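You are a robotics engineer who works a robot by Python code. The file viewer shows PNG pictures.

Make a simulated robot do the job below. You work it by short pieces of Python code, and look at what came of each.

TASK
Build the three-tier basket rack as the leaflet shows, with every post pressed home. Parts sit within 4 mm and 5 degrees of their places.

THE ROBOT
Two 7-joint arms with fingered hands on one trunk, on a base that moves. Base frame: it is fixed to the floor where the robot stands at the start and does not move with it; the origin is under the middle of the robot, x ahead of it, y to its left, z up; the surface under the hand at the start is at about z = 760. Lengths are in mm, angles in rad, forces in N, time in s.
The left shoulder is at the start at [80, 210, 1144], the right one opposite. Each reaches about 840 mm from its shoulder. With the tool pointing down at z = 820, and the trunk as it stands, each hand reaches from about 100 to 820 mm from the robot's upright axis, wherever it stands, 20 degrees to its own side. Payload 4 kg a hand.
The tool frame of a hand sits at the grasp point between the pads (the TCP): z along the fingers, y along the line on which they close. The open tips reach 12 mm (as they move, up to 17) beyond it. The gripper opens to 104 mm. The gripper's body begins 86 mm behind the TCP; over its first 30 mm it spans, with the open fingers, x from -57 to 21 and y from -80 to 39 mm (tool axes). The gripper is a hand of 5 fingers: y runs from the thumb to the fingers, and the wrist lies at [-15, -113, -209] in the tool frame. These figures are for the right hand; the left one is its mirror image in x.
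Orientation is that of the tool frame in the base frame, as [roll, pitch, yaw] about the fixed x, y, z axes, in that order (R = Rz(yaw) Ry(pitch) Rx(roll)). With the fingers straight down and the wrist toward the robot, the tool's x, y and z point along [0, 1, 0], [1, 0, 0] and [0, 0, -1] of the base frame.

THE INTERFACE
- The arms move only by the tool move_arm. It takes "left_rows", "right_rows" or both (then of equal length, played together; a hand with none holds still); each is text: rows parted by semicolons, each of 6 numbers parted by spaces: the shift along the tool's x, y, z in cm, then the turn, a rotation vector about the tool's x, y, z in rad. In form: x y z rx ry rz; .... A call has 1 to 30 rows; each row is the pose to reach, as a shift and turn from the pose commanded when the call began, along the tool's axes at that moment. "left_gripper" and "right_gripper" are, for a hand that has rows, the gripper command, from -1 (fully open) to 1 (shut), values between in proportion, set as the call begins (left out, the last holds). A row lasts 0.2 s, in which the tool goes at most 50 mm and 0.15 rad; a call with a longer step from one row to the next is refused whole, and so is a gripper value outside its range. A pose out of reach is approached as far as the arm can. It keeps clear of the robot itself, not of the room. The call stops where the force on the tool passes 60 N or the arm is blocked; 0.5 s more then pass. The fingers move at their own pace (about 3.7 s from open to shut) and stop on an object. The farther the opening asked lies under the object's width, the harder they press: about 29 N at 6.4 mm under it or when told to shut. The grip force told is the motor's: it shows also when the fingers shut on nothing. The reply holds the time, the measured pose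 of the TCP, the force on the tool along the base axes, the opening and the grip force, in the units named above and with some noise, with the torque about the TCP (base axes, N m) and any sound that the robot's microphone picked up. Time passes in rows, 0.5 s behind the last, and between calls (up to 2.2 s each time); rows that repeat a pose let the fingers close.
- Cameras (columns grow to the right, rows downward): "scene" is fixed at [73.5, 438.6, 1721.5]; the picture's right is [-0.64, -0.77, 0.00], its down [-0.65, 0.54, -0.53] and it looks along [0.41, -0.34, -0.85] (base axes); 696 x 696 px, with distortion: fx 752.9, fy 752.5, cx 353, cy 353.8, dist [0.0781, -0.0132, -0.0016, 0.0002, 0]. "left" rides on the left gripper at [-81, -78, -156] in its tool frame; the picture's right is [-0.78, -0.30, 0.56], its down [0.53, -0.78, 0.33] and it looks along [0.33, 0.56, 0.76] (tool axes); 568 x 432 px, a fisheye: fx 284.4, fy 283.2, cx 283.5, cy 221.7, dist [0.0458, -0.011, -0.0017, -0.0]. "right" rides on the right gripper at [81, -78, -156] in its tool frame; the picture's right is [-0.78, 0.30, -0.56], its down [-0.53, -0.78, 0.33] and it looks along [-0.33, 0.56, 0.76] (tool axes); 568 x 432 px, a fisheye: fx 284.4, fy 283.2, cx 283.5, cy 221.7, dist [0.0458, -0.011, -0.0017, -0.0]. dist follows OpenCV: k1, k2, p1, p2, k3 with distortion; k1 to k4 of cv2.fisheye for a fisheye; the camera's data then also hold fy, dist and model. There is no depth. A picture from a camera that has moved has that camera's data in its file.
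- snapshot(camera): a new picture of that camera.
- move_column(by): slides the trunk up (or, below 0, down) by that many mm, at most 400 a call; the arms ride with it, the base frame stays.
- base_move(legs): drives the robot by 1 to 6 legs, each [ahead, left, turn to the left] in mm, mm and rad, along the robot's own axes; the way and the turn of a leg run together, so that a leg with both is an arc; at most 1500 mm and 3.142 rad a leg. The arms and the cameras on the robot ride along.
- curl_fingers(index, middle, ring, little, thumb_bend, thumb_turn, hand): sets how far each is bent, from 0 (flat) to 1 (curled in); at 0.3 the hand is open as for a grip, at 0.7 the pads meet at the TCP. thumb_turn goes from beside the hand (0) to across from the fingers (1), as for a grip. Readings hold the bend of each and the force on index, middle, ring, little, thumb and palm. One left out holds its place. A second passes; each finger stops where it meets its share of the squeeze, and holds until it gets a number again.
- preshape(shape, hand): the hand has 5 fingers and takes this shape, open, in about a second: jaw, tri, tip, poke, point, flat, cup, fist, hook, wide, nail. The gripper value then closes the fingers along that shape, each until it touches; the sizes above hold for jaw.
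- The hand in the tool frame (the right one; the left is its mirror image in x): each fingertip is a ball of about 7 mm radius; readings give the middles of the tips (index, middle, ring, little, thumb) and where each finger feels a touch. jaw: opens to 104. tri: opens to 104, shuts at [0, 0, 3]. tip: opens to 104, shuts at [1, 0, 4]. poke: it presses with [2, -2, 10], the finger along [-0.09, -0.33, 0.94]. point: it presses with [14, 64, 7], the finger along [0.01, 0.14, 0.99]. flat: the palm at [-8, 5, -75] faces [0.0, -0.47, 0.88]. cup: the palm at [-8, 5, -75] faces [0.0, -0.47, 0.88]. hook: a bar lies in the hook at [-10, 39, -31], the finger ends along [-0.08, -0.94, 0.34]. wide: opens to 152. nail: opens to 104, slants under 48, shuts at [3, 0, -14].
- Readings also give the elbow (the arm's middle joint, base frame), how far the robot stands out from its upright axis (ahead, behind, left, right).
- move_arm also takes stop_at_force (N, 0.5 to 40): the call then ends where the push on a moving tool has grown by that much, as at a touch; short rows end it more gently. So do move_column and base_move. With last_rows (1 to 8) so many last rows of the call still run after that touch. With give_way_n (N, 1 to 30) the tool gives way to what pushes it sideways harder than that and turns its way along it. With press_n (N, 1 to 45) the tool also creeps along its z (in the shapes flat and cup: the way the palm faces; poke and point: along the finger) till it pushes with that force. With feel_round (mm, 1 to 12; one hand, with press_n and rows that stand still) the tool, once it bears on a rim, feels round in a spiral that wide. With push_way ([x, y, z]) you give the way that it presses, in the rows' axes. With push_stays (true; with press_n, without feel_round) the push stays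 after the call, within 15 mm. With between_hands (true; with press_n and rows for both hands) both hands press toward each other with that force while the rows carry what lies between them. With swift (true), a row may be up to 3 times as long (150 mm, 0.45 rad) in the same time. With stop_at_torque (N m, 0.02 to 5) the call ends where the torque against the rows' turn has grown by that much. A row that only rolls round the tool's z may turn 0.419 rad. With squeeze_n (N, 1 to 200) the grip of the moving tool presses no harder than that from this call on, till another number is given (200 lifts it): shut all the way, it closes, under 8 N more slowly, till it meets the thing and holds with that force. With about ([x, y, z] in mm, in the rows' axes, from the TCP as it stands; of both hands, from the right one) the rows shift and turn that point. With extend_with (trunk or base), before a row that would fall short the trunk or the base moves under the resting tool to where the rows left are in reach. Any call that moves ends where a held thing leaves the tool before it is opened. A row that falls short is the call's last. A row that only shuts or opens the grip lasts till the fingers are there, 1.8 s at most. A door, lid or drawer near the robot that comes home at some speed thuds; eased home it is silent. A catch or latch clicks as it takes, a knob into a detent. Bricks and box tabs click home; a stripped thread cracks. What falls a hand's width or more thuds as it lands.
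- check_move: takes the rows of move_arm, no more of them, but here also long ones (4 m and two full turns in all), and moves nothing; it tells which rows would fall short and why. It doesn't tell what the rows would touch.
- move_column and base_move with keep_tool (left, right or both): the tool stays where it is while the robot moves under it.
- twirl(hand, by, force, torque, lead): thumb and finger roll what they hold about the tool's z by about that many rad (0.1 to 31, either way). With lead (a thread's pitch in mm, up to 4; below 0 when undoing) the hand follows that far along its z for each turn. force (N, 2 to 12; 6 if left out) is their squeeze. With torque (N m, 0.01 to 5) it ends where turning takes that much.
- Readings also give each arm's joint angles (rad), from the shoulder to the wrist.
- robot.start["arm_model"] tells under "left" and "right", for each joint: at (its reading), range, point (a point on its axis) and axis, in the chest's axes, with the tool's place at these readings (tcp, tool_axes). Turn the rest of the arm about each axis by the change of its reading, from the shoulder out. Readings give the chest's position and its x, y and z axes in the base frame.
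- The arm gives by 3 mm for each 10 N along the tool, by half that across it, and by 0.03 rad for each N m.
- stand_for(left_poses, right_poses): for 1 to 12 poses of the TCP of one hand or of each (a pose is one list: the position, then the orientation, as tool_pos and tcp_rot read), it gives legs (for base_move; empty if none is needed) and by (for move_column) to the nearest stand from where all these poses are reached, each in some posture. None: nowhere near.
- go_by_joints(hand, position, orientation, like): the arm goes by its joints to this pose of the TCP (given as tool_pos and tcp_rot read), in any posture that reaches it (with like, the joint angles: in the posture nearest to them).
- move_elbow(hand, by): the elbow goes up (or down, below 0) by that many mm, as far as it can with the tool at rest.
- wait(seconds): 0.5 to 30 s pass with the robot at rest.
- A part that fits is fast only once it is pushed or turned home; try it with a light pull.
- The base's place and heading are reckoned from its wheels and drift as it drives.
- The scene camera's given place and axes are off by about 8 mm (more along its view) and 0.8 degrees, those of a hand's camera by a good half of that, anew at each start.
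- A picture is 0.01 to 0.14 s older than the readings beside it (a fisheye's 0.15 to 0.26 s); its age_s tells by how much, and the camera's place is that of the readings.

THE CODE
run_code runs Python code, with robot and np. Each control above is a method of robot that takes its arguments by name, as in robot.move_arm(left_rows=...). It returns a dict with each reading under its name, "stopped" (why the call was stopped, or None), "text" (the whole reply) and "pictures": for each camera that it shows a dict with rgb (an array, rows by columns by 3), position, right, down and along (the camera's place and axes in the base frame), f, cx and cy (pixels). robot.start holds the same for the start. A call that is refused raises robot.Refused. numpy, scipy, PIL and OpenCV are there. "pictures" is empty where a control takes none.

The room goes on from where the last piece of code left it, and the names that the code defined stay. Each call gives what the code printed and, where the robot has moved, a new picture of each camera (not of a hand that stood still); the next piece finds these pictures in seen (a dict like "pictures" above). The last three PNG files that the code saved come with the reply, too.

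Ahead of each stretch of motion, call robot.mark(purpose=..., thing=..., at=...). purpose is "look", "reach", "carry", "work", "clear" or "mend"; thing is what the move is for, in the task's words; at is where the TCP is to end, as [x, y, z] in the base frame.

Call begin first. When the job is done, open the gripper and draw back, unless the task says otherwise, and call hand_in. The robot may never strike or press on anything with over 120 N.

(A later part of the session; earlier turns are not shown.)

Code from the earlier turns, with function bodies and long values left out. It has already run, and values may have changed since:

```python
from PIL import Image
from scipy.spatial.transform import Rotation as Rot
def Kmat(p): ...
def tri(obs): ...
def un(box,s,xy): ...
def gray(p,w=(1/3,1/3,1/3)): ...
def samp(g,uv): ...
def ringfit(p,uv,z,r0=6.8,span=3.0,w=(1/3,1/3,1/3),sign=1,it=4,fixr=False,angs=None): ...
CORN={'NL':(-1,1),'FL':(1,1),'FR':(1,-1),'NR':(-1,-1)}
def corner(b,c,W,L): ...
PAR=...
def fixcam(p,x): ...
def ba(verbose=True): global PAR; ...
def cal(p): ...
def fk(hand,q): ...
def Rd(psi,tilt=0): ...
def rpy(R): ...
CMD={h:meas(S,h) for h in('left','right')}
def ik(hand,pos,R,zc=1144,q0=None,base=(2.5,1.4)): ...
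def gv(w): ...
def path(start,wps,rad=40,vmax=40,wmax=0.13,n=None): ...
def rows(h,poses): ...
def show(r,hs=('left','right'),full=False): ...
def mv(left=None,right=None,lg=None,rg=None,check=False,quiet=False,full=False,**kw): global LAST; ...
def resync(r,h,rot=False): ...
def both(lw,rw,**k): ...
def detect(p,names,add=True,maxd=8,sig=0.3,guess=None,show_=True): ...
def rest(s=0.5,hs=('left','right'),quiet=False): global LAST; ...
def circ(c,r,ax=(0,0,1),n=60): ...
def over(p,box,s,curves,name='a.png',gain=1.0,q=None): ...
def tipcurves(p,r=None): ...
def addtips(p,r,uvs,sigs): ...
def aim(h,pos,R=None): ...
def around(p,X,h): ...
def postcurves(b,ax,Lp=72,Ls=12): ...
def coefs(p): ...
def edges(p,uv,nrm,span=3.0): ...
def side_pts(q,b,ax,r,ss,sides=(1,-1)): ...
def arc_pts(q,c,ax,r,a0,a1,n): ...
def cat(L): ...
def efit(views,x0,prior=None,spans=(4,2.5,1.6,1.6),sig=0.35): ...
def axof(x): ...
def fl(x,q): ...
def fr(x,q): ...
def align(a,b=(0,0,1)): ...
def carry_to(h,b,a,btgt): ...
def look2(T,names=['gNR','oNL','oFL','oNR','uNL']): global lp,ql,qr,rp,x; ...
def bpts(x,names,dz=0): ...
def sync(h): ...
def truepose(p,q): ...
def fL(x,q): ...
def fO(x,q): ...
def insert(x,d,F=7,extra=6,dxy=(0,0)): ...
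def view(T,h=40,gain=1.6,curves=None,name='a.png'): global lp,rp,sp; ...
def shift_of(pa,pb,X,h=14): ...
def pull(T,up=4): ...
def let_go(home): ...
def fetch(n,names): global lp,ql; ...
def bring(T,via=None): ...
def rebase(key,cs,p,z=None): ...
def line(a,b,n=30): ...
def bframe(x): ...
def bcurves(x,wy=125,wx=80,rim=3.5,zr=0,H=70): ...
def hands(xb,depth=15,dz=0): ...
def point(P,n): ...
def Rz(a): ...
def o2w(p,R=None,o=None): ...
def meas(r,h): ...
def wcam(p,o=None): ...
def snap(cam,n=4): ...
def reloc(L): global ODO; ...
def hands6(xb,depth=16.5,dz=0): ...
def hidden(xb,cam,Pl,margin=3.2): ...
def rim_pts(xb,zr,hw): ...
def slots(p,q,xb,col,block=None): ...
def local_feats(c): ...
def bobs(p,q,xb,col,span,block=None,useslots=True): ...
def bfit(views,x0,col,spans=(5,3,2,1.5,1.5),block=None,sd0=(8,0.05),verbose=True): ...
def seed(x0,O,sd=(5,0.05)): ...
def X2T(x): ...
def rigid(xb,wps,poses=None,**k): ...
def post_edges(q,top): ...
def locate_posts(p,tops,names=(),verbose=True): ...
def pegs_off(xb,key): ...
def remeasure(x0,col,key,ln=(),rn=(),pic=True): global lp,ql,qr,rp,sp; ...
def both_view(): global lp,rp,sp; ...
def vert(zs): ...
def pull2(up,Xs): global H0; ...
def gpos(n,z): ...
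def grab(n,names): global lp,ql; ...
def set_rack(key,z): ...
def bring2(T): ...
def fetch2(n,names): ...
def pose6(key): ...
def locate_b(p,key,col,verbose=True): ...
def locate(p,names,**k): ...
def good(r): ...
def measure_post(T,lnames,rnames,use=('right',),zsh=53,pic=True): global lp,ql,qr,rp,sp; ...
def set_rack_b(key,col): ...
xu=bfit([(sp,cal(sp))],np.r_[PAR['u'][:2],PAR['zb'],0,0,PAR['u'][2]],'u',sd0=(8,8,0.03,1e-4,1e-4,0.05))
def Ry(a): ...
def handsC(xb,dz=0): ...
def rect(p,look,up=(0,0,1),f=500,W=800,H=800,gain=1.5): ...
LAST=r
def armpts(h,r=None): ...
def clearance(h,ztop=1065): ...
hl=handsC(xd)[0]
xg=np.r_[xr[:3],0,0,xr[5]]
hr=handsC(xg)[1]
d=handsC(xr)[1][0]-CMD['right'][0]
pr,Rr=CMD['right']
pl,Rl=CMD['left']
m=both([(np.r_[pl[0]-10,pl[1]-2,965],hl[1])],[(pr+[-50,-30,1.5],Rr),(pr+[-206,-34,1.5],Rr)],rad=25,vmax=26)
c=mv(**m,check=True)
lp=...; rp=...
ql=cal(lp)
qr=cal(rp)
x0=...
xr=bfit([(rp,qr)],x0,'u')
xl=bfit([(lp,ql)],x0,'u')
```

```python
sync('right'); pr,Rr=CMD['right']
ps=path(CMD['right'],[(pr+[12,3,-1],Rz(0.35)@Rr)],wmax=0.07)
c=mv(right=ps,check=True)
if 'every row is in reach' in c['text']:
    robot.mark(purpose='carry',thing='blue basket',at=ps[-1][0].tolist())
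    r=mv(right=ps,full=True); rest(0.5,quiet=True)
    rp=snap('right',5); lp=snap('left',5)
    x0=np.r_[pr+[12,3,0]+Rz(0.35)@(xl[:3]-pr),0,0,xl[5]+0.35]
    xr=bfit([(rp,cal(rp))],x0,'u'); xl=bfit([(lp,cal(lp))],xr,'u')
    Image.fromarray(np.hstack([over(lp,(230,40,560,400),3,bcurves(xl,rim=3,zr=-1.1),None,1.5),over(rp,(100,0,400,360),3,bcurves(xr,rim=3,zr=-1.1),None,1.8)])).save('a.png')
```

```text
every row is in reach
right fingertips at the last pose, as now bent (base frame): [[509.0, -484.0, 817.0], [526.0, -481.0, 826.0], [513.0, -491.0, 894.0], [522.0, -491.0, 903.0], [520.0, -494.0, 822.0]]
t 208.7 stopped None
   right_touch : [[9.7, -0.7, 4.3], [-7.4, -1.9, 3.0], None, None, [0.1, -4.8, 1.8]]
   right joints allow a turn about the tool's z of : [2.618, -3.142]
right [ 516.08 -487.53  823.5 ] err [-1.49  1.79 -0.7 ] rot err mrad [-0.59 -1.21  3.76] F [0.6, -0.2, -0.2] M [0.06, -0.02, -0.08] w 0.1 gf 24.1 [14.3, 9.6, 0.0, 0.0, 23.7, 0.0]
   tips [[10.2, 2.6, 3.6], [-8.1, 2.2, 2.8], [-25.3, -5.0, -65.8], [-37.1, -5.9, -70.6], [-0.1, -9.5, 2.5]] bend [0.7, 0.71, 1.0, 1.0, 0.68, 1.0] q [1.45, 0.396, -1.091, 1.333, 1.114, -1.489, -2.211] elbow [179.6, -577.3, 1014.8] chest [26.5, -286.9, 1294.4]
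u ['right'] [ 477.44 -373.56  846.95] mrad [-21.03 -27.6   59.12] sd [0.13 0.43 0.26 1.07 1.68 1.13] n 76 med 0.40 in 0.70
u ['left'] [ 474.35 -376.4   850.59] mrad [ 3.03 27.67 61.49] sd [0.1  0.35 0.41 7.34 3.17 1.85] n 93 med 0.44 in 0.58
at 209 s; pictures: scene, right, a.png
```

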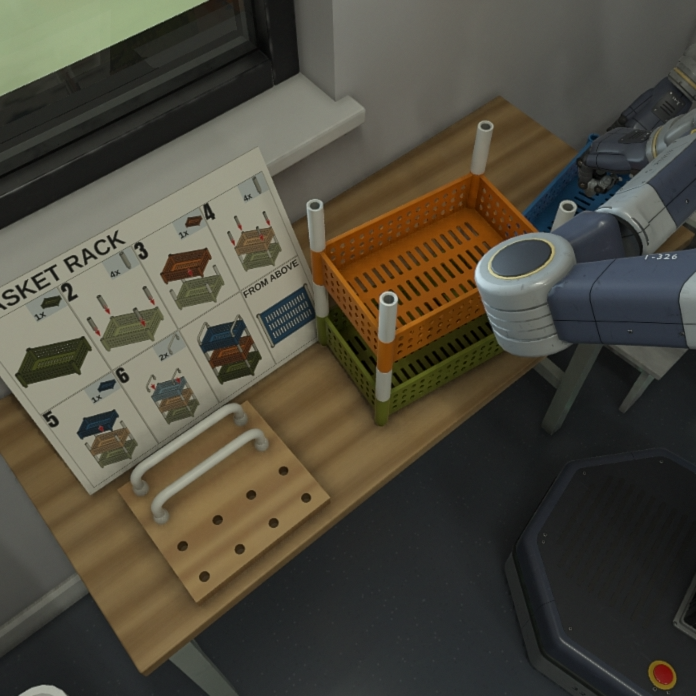

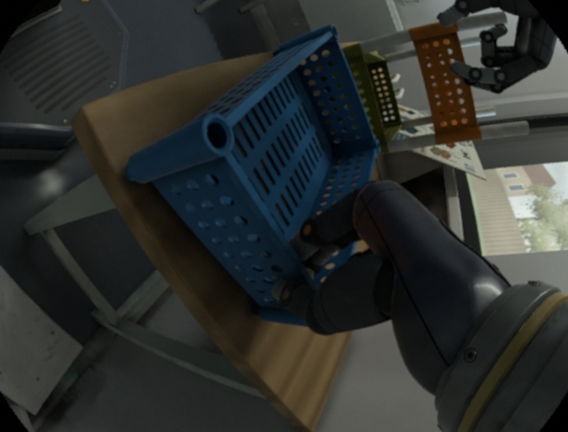

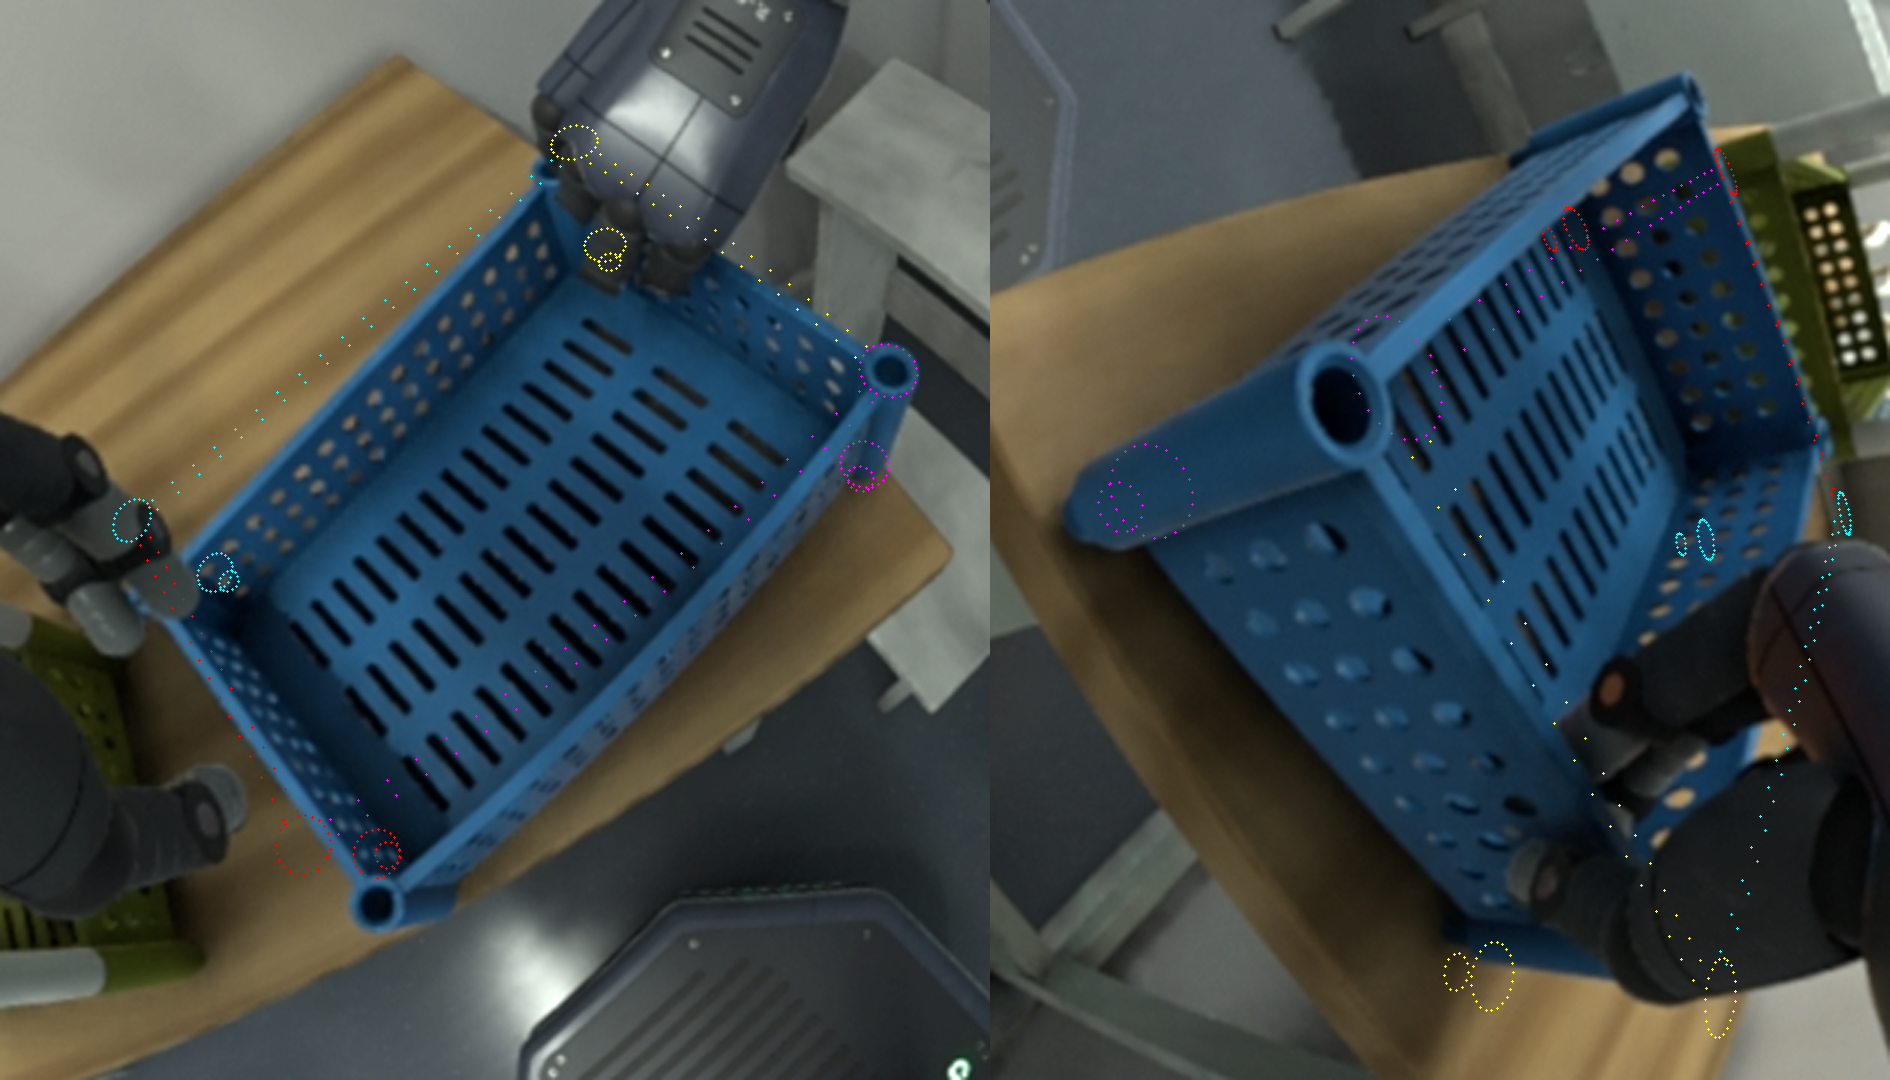

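```python
ql=cal(lp); qr=cal(rp)
x0=seed(x0,[(ql,'NL',(355.7,341)),(ql,'NR',(526,163)),(qr,'NR',(217.5,134)),(qr,'NL',(334,31)),(qr,'FL',(377,147))],sd=(30,0.3))
xr=bfit([(rp,qr)],x0,'u'); xl=bfit([(lp,ql)],x0,'u')
print(bpts(xl,CORN,-81))
hl=handsC(np.r_[xl[:3],0,0,xl[5]])[0]; print(hl[0],'wrist',hl[0]+hl[1]@[15,-113,-209])
print(robot.check_move(left_rows=rows('left',[(hl[0]+[0,0,50],hl[1]),hl]))['text'][:300])
Rb=Rot.from_rotvec(xl[3:]).as_matrix(); print('right pinch in basket',Rb.T@(meas(LAST,'right')[0]-xl[:3]))
```

```text
u ['right'] [ 460.46 -371.45  842.38] mrad [  4.11  -3.52 187.85] sd [0.05 0.29 0.16 0.8  1.09 0.5 ] n 165 med 0.30 in 0.80
u ['left'] [ 460.62 -374.79  842.52] mrad [ -2.47  -2.54 183.73] sd [0.05 0.1  0.11 1.75 0.87 0.54] n 251 med 0.10 in 0.98
[[ 359.32 -266.55  761.  ]
 [ 516.64 -237.32  761.36]
 [ 562.36 -483.39  762.04]
 [ 405.04 -512.62  761.67]]
[ 366.43 -305.84  826.02] wrist [ 252.6  -311.73 1035.02]
every row is in reach
left fingertips at the last pose, as now bent (base frame): [[392.0, -308.0, 822.0], [389.0, -292.0, 822.0], [354.0, -280.0, 882.0], [351.0, -269.0, 888.0], [341.0, -309.0, 823.0]]
right pinch in basket [  33.6  -121.38  -19.12]
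at 209 s; pictures: scene
```

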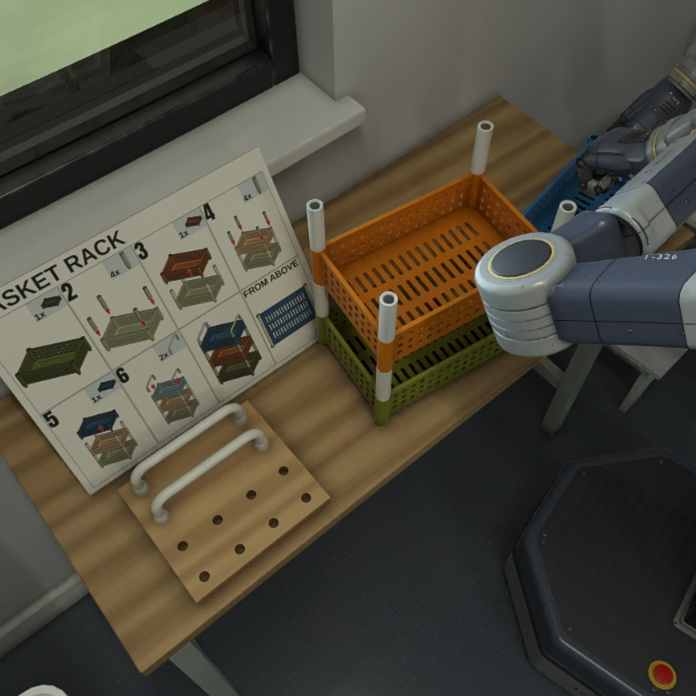

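```python
sync('left')
robot.mark(purpose='reach',thing='blue basket',at=hl[0].tolist())
r=mv(left=path(CMD['left'],[(hl[0]+[0,0,85],hl[1]),(hl[0]+[0,0,45],hl[1])],vmax=30,rad=20),full=True); rest(0.5,quiet=True)
cl=clearance('left'); lp=snap('left',5); xl2=bfit([(lp,cal(lp))],xl,'u')
if cl>105 and np.linalg.norm(xl2[:3]-xl[:3])<5:
    hl=handsC(np.r_[xl2[:3],0,0,xl2[5]],-2)[0]; sync('left')
    r=mv(left=path(CMD['left'],[(hl[0]+[0,0,30],hl[1]),hl],vmax=22),quiet=True); rest(0.5,quiet=True)
    clearance('left'); lp=snap('left',5); xl=bfit([(lp,cal(lp))],xl2,'u'); sync('left')
    d=handsC(xl,-2)[0][0]-CMD['left'][0]; print('centre by',d)
    over(lp,(150,20,560,420),3,bcurves(xl,rim=3,zr=-1.1)+tipcurves(lp),'a.png',1.5)
```

```text
t 210.5 stopped None
   right_touch : [[8.8, -0.8, 3.8], [-5.5, -1.6, 3.6], None, None, [0.6, -3.9, 1.6]]
   left joints allow a turn about the tool's z of : [1.571, -1.571]
left [ 367.88 -304.17  872.1 ] err [1.45 1.67 1.08] rot err mrad [-4.81 -1.49 -0.65] F [-0.4, 0.0, -1.4] M [0.0, -0.02, -0.01] w 36.4 gf 0.0 [0.0, 0.1, 0.1, 0.0, 0.0, 0.1]
   tips [[-9.0, 25.7, 4.4], [8.2, 25.5, 3.0], [25.0, -7.1, -56.2], [37.4, -7.6, -62.0], [-0.2, -26.3, 2.7]] bend [0.56, 0.56, 0.95, 0.96, 0.55, 1.0] q [-0.086, 0.845, -1.765, 1.632, 0.192, -1.597, 1.785] elbow [265.9, -8.6, 1099.4] chest [26.3, -286.9, 1294.1]
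left elbow [ 268.41  -11.34 1098.49] wrist [ 251.42 -311.   1080.64] axis to rack 126 at [ 261.25 -137.51 1090.97]
u ['left'] [ 459.93 -374.3   843.44] mrad [ -0.7    1.32 195.06] sd [0.09 0.14 0.12 1.6  0.81 1.02] n 166 med 0.15 in 0.96
left elbow [ 257.36  -20.96 1084.85] wrist [ 250.54 -316.52 1030.08] axis to rack 130 at [ 254.49 -145.41 1061.79]
u ['left'] [ 459.26 -375.92  843.32] mrad [  0.21   1.12 194.72] sd [0.08 0.14 0.08 1.27 0.7  1.03] n 170 med 0.19 in 0.89
centre by [-1.68 -0.94  4.34]
at 213 s; pictures: scene, left, a.png
```

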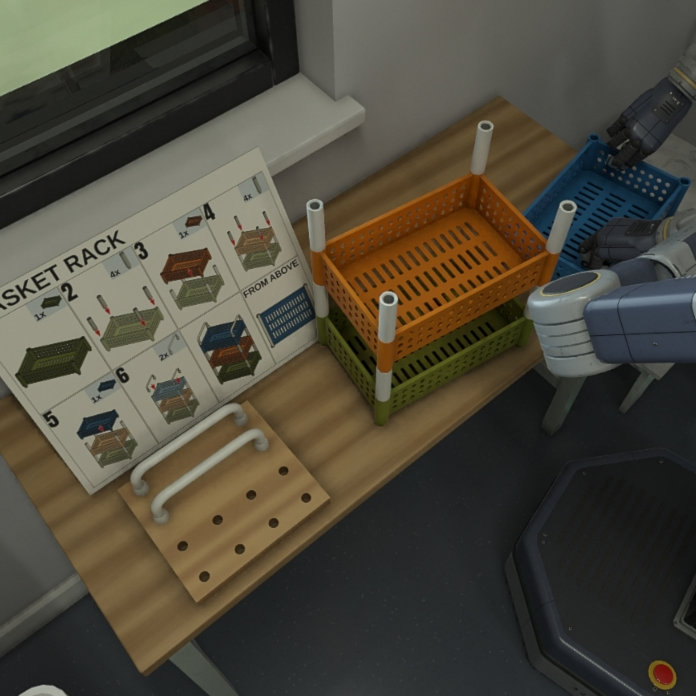

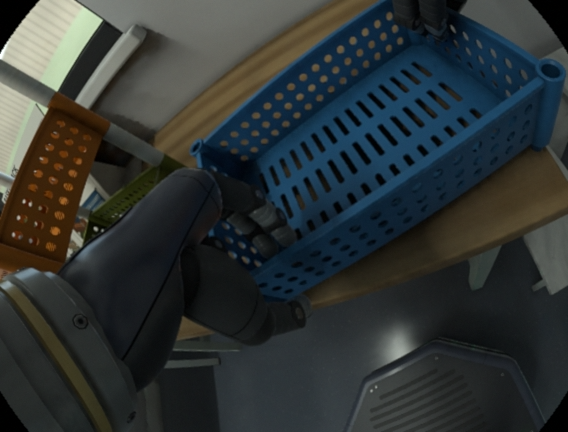

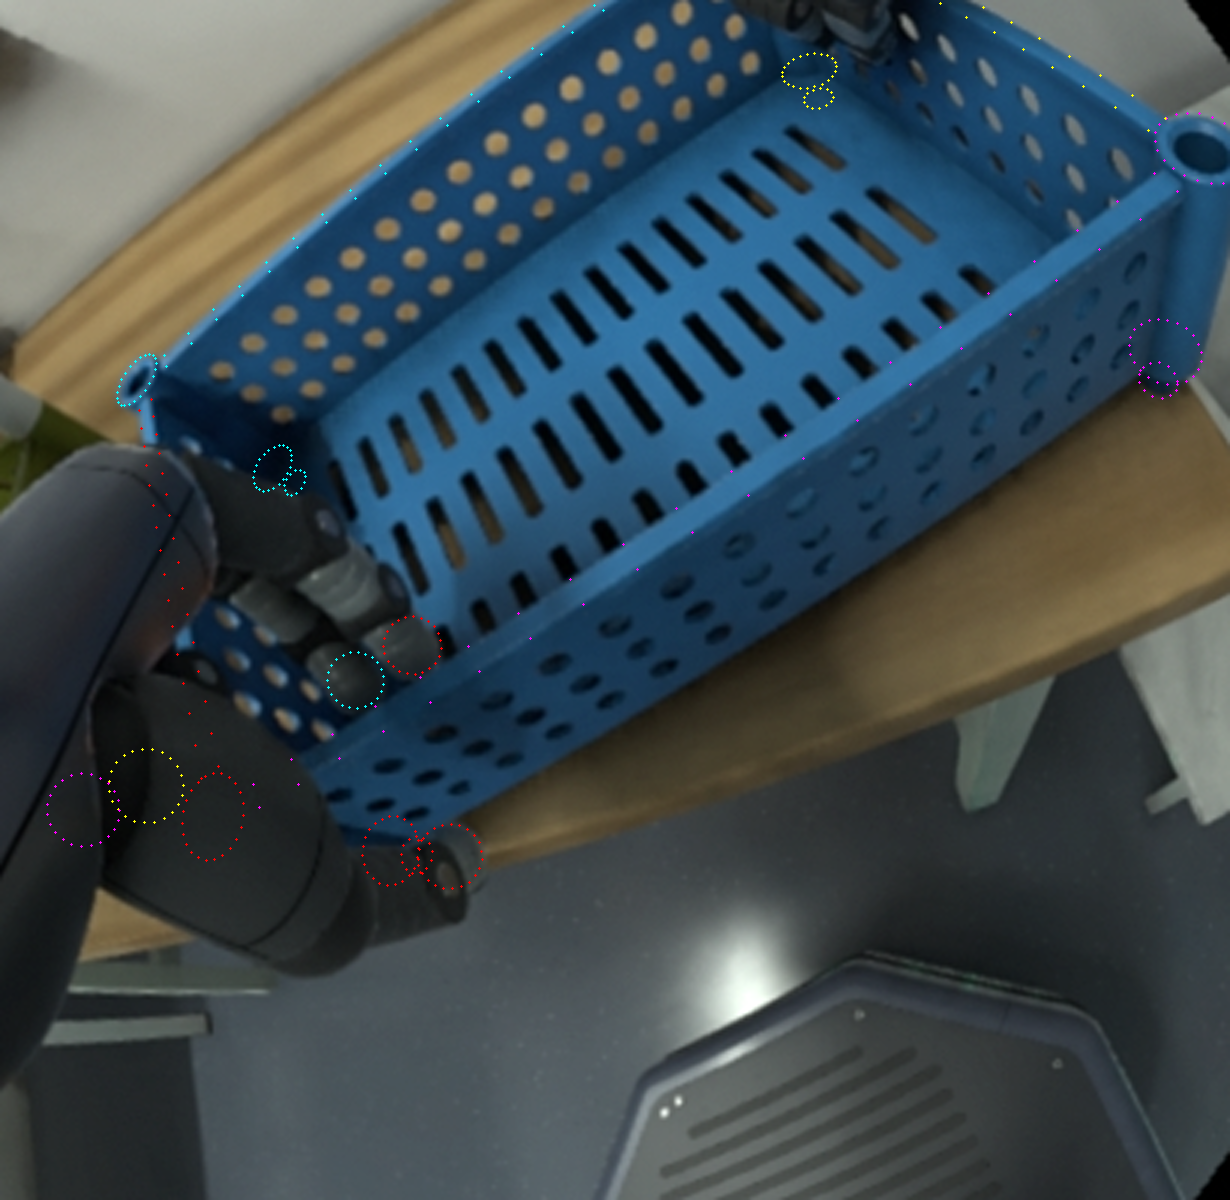

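```python
import inspect
sp=snap('scene',6); rp=snap('right',5); lp=snap('left',5)
print(xl,CMD)
Image.fromarray(sp['rgb']).resize((1392,1392)).save('a.png')
Image.fromarray(np.hstack([lp['rgb'],rp['rgb']])).resize((568*3,int(432*1.5))).save('b.png')
print(LAST['text'])
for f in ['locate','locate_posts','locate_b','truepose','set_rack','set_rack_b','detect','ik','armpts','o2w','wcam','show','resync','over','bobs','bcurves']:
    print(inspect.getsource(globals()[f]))
print(PAR)
```

```text
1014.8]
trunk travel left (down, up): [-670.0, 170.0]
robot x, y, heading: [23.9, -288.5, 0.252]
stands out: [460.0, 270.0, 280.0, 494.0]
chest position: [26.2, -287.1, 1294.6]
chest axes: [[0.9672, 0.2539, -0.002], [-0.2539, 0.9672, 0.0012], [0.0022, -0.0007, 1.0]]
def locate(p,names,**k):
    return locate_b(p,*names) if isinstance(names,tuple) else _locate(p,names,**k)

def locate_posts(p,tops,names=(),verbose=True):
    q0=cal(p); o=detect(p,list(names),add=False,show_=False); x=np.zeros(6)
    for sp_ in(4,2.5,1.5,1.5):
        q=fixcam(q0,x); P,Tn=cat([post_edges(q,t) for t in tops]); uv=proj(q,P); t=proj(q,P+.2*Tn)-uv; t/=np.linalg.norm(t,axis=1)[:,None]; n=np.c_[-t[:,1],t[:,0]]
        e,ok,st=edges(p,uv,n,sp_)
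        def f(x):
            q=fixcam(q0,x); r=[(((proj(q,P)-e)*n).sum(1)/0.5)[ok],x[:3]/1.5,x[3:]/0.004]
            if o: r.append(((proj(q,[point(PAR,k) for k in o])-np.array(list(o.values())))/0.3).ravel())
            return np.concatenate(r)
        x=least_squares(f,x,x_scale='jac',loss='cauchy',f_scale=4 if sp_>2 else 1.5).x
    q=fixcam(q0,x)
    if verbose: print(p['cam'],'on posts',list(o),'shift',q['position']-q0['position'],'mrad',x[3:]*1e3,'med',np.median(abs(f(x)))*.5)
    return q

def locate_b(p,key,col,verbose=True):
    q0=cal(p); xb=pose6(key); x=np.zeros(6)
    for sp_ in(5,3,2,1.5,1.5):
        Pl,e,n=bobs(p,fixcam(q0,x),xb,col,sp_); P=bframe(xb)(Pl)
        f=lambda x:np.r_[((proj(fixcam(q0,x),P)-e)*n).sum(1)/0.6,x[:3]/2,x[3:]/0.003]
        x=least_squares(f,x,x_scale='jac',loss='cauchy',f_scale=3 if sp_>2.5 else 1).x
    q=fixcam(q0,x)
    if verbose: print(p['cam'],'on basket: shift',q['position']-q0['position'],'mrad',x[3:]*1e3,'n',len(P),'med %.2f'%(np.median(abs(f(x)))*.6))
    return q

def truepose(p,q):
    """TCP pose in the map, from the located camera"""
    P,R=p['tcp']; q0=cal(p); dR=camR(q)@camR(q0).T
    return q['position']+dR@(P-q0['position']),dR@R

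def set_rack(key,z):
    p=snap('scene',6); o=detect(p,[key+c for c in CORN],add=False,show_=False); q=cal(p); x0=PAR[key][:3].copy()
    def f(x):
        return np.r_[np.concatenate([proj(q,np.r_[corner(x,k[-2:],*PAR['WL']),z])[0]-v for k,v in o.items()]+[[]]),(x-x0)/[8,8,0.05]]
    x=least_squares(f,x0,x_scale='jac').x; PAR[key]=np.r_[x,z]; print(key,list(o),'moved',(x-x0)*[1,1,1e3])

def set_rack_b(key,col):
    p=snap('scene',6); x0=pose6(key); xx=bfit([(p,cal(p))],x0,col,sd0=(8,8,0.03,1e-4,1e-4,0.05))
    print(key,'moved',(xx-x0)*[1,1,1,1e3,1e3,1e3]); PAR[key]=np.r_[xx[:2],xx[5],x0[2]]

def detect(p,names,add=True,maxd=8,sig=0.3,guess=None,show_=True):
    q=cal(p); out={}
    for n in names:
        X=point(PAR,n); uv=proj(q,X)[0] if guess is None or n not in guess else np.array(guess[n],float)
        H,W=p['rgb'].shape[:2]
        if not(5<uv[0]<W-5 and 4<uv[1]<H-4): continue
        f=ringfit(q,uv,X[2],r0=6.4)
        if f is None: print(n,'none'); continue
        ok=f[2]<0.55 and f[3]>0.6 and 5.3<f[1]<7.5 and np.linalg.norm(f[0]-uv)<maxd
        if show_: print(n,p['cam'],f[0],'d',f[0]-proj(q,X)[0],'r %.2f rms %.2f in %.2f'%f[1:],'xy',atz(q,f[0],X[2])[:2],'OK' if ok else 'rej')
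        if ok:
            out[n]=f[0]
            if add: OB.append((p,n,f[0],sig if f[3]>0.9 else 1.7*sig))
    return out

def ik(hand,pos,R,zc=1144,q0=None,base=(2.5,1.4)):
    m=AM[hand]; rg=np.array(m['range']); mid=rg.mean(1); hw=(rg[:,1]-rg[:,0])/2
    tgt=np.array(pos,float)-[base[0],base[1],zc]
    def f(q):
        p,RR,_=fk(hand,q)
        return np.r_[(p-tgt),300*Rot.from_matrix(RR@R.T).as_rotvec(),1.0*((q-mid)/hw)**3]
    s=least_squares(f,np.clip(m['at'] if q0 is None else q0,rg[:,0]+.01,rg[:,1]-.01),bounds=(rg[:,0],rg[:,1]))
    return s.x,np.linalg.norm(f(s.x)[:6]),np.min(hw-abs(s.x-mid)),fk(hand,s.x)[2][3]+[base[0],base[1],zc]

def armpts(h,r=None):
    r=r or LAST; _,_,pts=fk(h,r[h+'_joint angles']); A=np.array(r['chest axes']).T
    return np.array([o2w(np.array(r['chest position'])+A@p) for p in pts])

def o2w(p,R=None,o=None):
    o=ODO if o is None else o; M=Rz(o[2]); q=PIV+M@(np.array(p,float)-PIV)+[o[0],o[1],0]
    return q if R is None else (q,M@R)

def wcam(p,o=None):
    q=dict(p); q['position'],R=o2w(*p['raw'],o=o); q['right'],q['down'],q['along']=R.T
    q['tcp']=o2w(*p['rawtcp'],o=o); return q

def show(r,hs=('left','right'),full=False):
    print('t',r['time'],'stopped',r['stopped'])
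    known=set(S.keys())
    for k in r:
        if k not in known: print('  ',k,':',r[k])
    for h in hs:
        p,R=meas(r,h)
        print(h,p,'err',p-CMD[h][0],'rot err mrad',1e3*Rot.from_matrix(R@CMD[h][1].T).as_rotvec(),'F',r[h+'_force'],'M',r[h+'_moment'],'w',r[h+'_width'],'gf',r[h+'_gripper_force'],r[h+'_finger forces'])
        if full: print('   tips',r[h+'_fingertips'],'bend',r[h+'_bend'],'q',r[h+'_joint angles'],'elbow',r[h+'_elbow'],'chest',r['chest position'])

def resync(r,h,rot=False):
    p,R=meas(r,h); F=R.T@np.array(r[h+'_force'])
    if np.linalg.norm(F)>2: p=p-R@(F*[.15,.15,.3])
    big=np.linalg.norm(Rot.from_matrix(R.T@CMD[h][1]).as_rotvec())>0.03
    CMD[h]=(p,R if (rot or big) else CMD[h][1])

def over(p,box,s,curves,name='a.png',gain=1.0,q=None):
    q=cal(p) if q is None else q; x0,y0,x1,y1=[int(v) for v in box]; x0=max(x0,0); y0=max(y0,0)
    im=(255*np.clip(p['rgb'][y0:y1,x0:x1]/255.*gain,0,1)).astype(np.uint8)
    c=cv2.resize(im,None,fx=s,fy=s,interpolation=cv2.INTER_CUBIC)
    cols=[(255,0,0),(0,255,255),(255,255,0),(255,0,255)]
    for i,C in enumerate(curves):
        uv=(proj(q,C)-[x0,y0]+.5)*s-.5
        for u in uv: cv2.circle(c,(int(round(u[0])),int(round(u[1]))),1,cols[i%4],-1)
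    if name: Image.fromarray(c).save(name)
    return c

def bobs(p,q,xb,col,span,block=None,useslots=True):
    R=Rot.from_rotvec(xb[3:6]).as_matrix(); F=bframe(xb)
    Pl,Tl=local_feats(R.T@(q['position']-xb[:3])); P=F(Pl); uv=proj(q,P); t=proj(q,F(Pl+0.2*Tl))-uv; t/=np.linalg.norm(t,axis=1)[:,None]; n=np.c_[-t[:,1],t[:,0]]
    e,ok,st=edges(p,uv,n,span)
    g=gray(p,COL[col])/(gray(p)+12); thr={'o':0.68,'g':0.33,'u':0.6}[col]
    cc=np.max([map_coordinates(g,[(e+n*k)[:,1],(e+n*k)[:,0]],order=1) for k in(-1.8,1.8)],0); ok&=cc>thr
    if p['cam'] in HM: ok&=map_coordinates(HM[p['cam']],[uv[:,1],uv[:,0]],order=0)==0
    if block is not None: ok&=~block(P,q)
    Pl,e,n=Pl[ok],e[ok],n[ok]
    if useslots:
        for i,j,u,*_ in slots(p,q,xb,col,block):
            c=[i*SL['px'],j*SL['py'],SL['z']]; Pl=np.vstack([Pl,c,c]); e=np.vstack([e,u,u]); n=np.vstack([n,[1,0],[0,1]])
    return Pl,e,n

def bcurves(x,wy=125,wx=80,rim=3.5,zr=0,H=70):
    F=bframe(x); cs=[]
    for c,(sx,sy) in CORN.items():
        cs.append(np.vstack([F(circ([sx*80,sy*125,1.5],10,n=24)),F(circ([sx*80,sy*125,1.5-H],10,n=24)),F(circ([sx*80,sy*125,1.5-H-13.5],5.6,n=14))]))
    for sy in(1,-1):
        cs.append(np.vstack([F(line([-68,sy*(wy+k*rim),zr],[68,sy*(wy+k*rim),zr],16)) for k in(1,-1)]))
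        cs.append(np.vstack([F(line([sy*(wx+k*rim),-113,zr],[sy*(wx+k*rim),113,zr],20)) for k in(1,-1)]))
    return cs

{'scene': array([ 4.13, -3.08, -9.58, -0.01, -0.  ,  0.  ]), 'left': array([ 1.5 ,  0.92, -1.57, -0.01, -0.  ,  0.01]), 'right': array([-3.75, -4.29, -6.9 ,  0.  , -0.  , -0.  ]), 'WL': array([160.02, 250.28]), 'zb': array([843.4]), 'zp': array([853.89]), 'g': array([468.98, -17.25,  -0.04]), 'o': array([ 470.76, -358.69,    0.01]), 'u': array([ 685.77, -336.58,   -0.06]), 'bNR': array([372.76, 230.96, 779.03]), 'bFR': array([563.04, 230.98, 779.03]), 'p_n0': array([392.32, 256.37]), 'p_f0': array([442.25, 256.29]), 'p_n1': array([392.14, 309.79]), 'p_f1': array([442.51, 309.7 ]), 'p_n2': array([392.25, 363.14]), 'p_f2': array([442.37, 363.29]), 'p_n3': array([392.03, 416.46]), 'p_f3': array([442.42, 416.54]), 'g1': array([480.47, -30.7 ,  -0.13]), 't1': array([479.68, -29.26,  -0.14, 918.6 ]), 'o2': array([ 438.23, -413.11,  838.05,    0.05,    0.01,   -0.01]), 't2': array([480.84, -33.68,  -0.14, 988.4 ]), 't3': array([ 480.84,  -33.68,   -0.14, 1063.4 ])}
at 213 s; pictures: a.png, b.png
```

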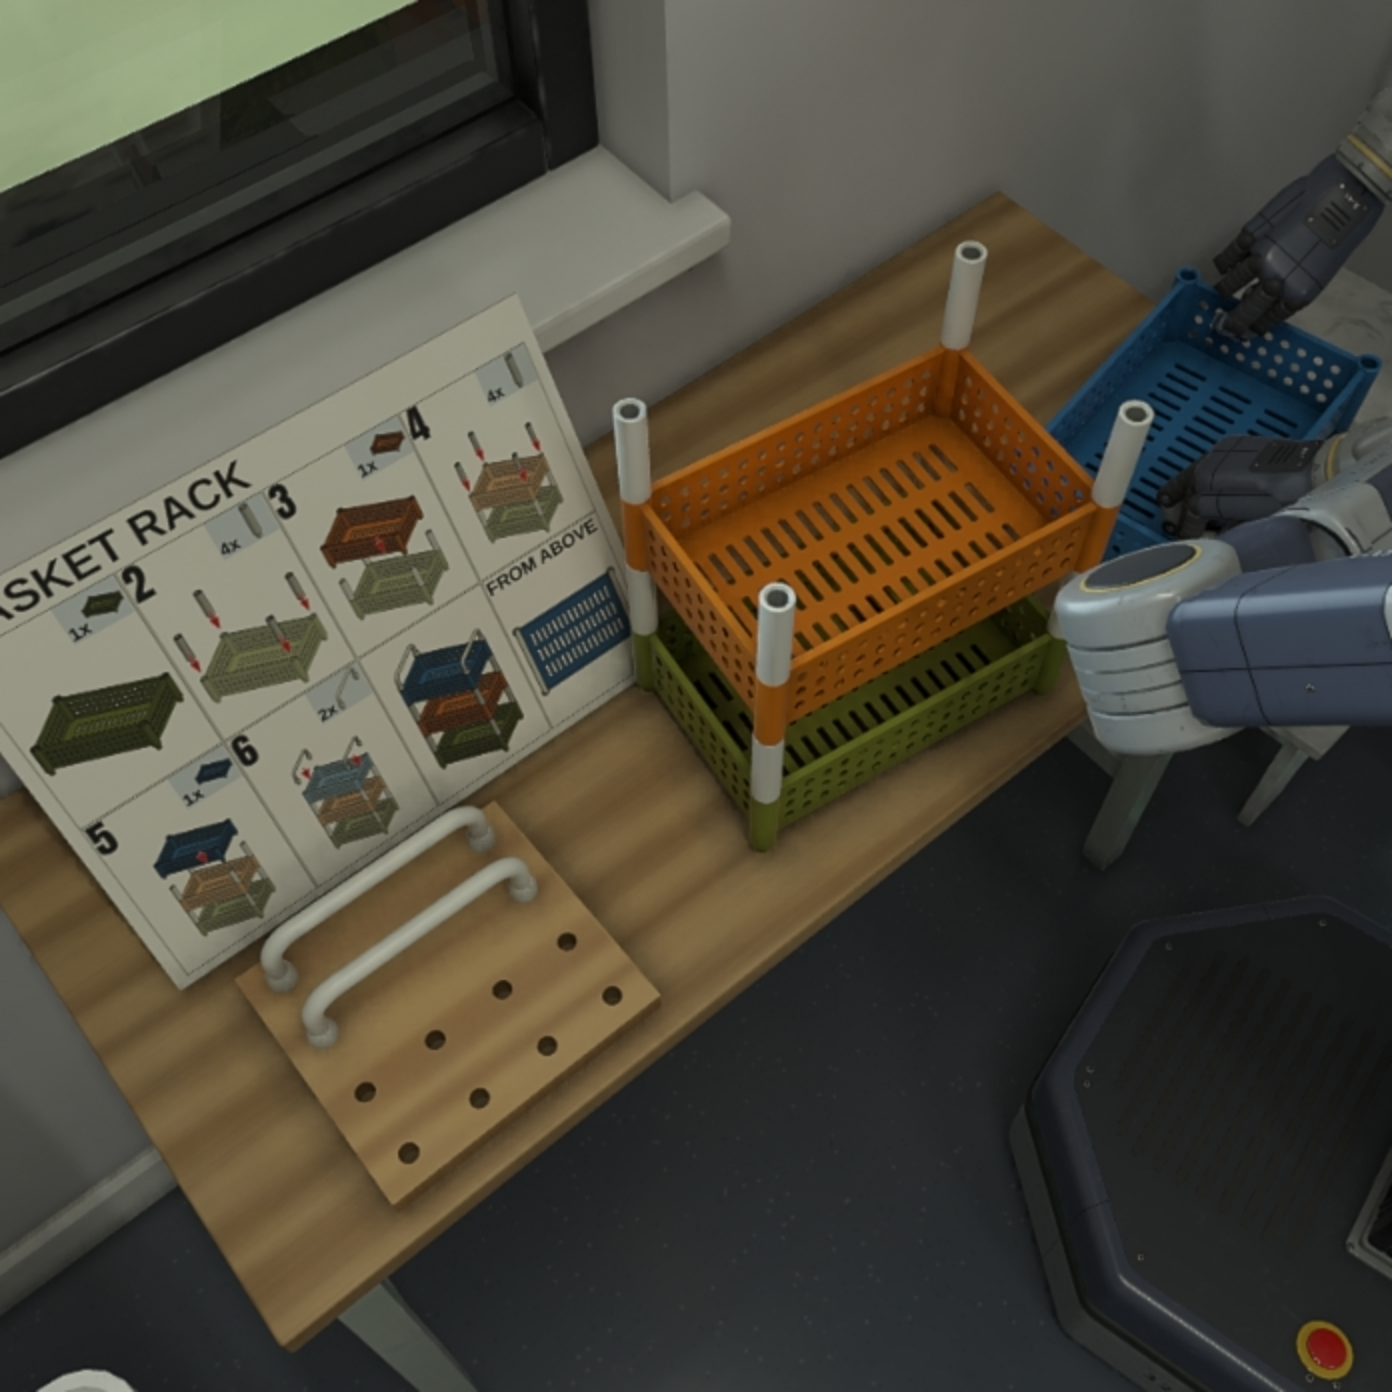

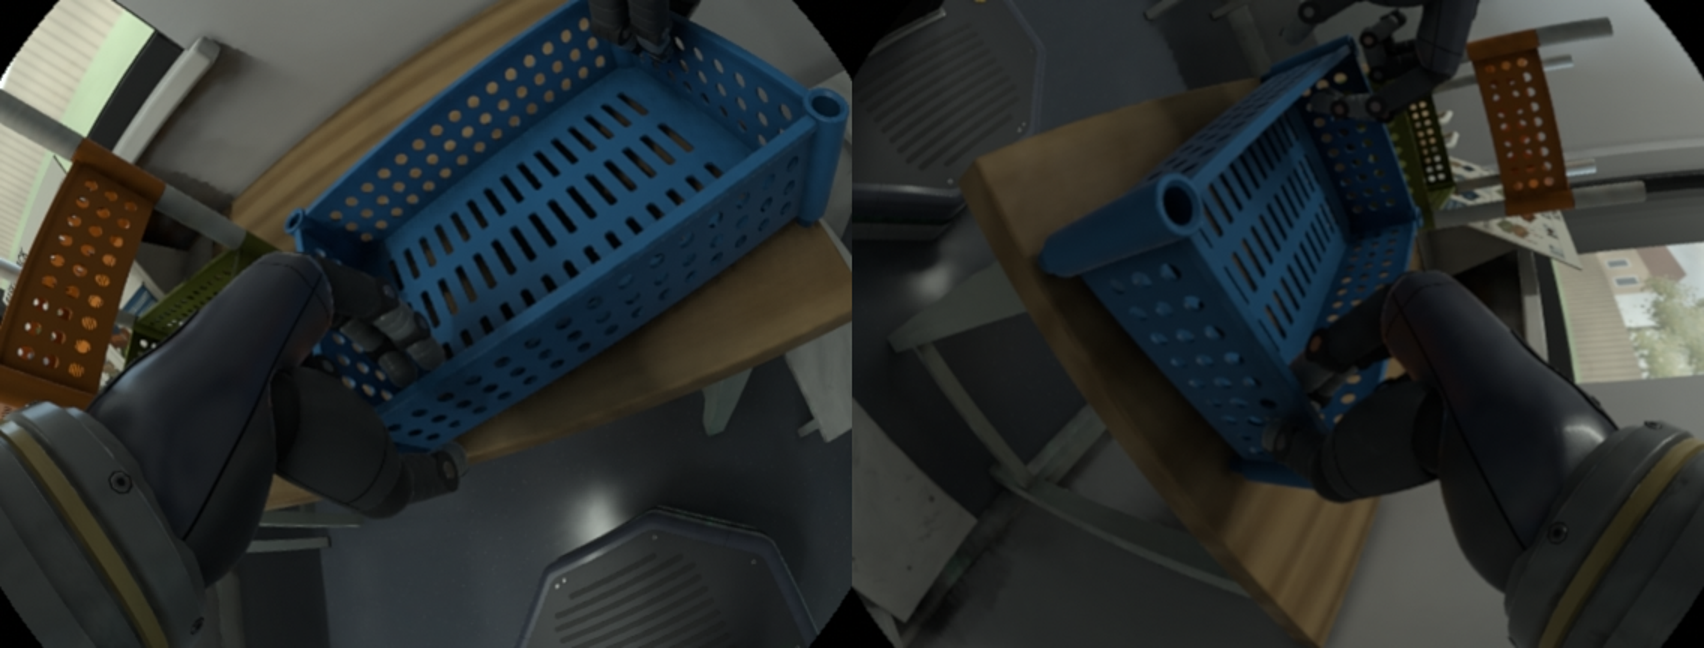

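```python
print(xl,d,CMD['left'][0],meas(LAST,'left')[0],handsC(xl)[0][0])
a=(CMD['left'][0]+np.array([-1.7,-0.9,2.0]),CMD['left'][1])
robot.mark(purpose='reach',thing='blue basket',at=a[0].tolist())
r=mv(left=[a]*7,lg=1,squeeze_n=24,full=True)
show(r,('right',),True)
```

```text
[ 459.26 -375.92  843.32    0.      0.      0.19] [-1.68 -0.94  4.34] [ 365.98 -307.06  820.6 ] [ 365.98 -307.06  820.6 ] [ 364.3  -308.    826.94]
t 214.7 stopped None
   left_mean force : [0.05, 0.0, 0.22]
   left_touch : [[-8.6, -2.1, 4.7], [7.4, -1.7, 2.7], None, None, [0.3, -5.4, 2.9]]
   right_mean force : [0.06, -0.06, -0.48]
   right_touch : [[8.1, -1.5, 3.9], [-11.0, -1.4, 2.9], None, None, [-1.0, -3.1, 2.4]]
   left joints allow a turn about the tool's z of : [6.283, -1.92]
left [ 363.58 -307.36  822.7 ] err [-0.7  0.6  0.1] rot err mrad [0. 0. 0.] F [-0.7, -0.5, -0.2] M [-0.01, 0.01, -0.01] w 0.0 gf 23.8 [8.2, 9.0, 0.1, 0.0, 17.3, 0.1]
   tips [[-8.2, 3.4, 4.6], [7.2, 2.6, 3.2], [24.7, -7.6, -57.4], [35.9, -8.0, -64.5], [-0.3, -10.0, 3.7]] bend [0.71, 0.71, 0.97, 0.98, 0.68, 1.0] q [-0.124, 0.778, -1.806, 1.492, 0.134, -1.503, 1.847] elbow [257.8, -13.0, 1085.8] chest [26.2, -287.0, 1294.5]
t 214.7 stopped None
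   left_mean force : [0.05, 0.0, 0.22]
   left_touch : [[-8.6, -2.1, 4.7], [7.4, -1.7, 2.7], None, None, [0.3, -5.4, 2.9]]
   right_mean force : [0.06, -0.06, -0.48]
   right_touch : [[8.1, -1.5, 3.9], [-11.0, -1.4, 2.9], None, None, [-1.0, -3.1, 2.4]]
   left joints allow a turn about the tool's z of : [6.283, -1.92]
right [ 515.68 -488.13  823.8 ] err [-1.9   1.19 -0.4 ] rot err mrad [-2.33 -1.72  3.92] F [-0.6, 0.1, -0.7] M [0.03, 0.03, 0.01] w 0.1 gf 24.4 [12.1, 10.0, 0.0, 0.0, 22.2, 0.1]
   tips [[8.6, 3.0, 4.4], [-11.3, 3.0, 4.3], [-25.3, -5.0, -65.8], [-37.1, -5.9, -70.6], [-1.1, -9.4, 2.1]] bend [0.7, 0.71, 1.0, 1.0, 0.68, 1.0] q [1.449, 0.398, -1.091, 1.332, 1.114, -1.489, -2.211] elbow [178.5, -577.1, 1014.8] chest [26.2, -287.0, 1294.5]
at 215 s; pictures: scene, left
```

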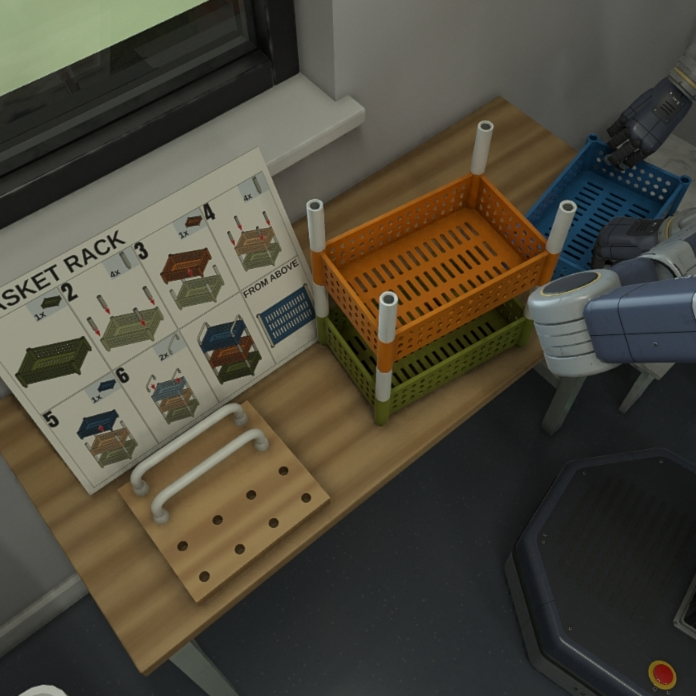

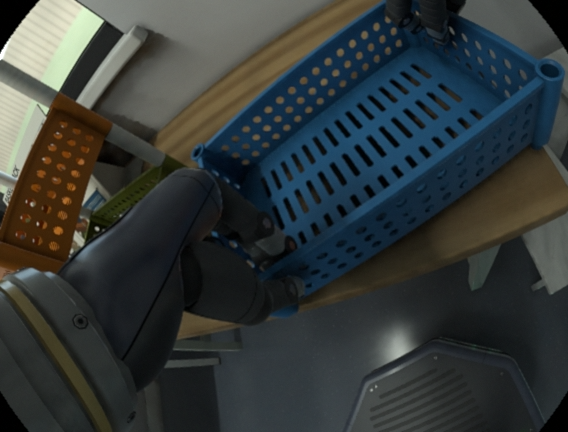

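```python
sp=snap('scene',6); rp=snap('right',5); lp=snap('left',5)
xl0=bfit([(lp,cal(lp))],xl,'u'); xr0=bfit([(rp,cal(rp))],xl,'u')
robot.mark(purpose='carry',thing='blue basket',at=[413,62,1140])
r=robot.move_column(by=25); LAST=r; sync('left'); sync('right'); show(r)
sp=snap('scene',6); rp=snap('right',5); lp=snap('left',5)
up=np.array([0,0,25,0,0,0])
xl1=bfit([(lp,cal(lp))],xl0+up,'u'); xr1=bfit([(rp,cal(rp))],xr0+up,'u')
print(r['chest position'],r['left_finger forces'],r['left_touch'],r['right_touch'])
```

```text
u ['left'] [ 456.73 -378.25  841.22] mrad [ -0.95   1.93 222.65] sd [0.08 0.14 0.08 1.32 0.71 1.03] n 172 med 0.20 in 0.91
u ['right'] [ 457.22 -372.75  842.26] mrad [  4.19  -2.5  224.13] sd [0.07 0.32 0.21 0.78 1.5  0.57] n 126 med 0.22 in 0.82
t 215.7 stopped None
   left_touch : [[-8.6, -1.7, 4.3], [9.0, -1.9, 3.3], None, None, [0.7, -3.8, 2.9]]
   right_touch : [[9.1, -1.1, 3.6], [-10.6, -3.1, 3.3], None, None, [-0.8, -3.7, 3.2]]
left [ 362.88 -308.46  848.1 ] err [0. 0. 0.] rot err mrad [0. 0. 0.] F [0.6, -1.0, -0.8] M [-0.02, 0.0, 0.03] w 0.0 gf 24.2 [12.2, 10.7, 0.0, 0.0, 22.1, 0.0]
right [ 515.37 -489.23  848.3 ] err [0. 0. 0.] rot err mrad [0. 0. 0.] F [-1.3, 2.1, -1.2] M [0.05, 0.08, -0.03] w 0.1 gf 24.2 [13.5, 9.3, 0.0, 0.0, 21.3, 0.1]
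u ['left'] [ 453.54 -377.7   866.41] mrad [-30.49   9.89 225.45] sd [0.13 0.24 0.13 1.99 1.01 1.7 ] n 139 med 0.39 in 0.67
u ['right'] [ 457.09 -373.89  864.25] mrad [-19.7    2.86 213.8 ] sd [0.09 0.48 0.28 1.28 2.11 0.86] n 87 med 0.41 in 0.62
[25.8, -287.8, 1318.1] [12.2, 10.7, 0.0, 0.0, 22.1, 0.0] [[-8.6, -1.7, 4.3], [9.0, -1.9, 3.3], None, None, [0.7, -3.8, 2.9]] [[9.1, -1.1, 3.6], [-10.6, -3.1, 3.3], None, None, [-0.8, -3.7, 3.2]]
at 216 s; pictures: scene, right, left
```

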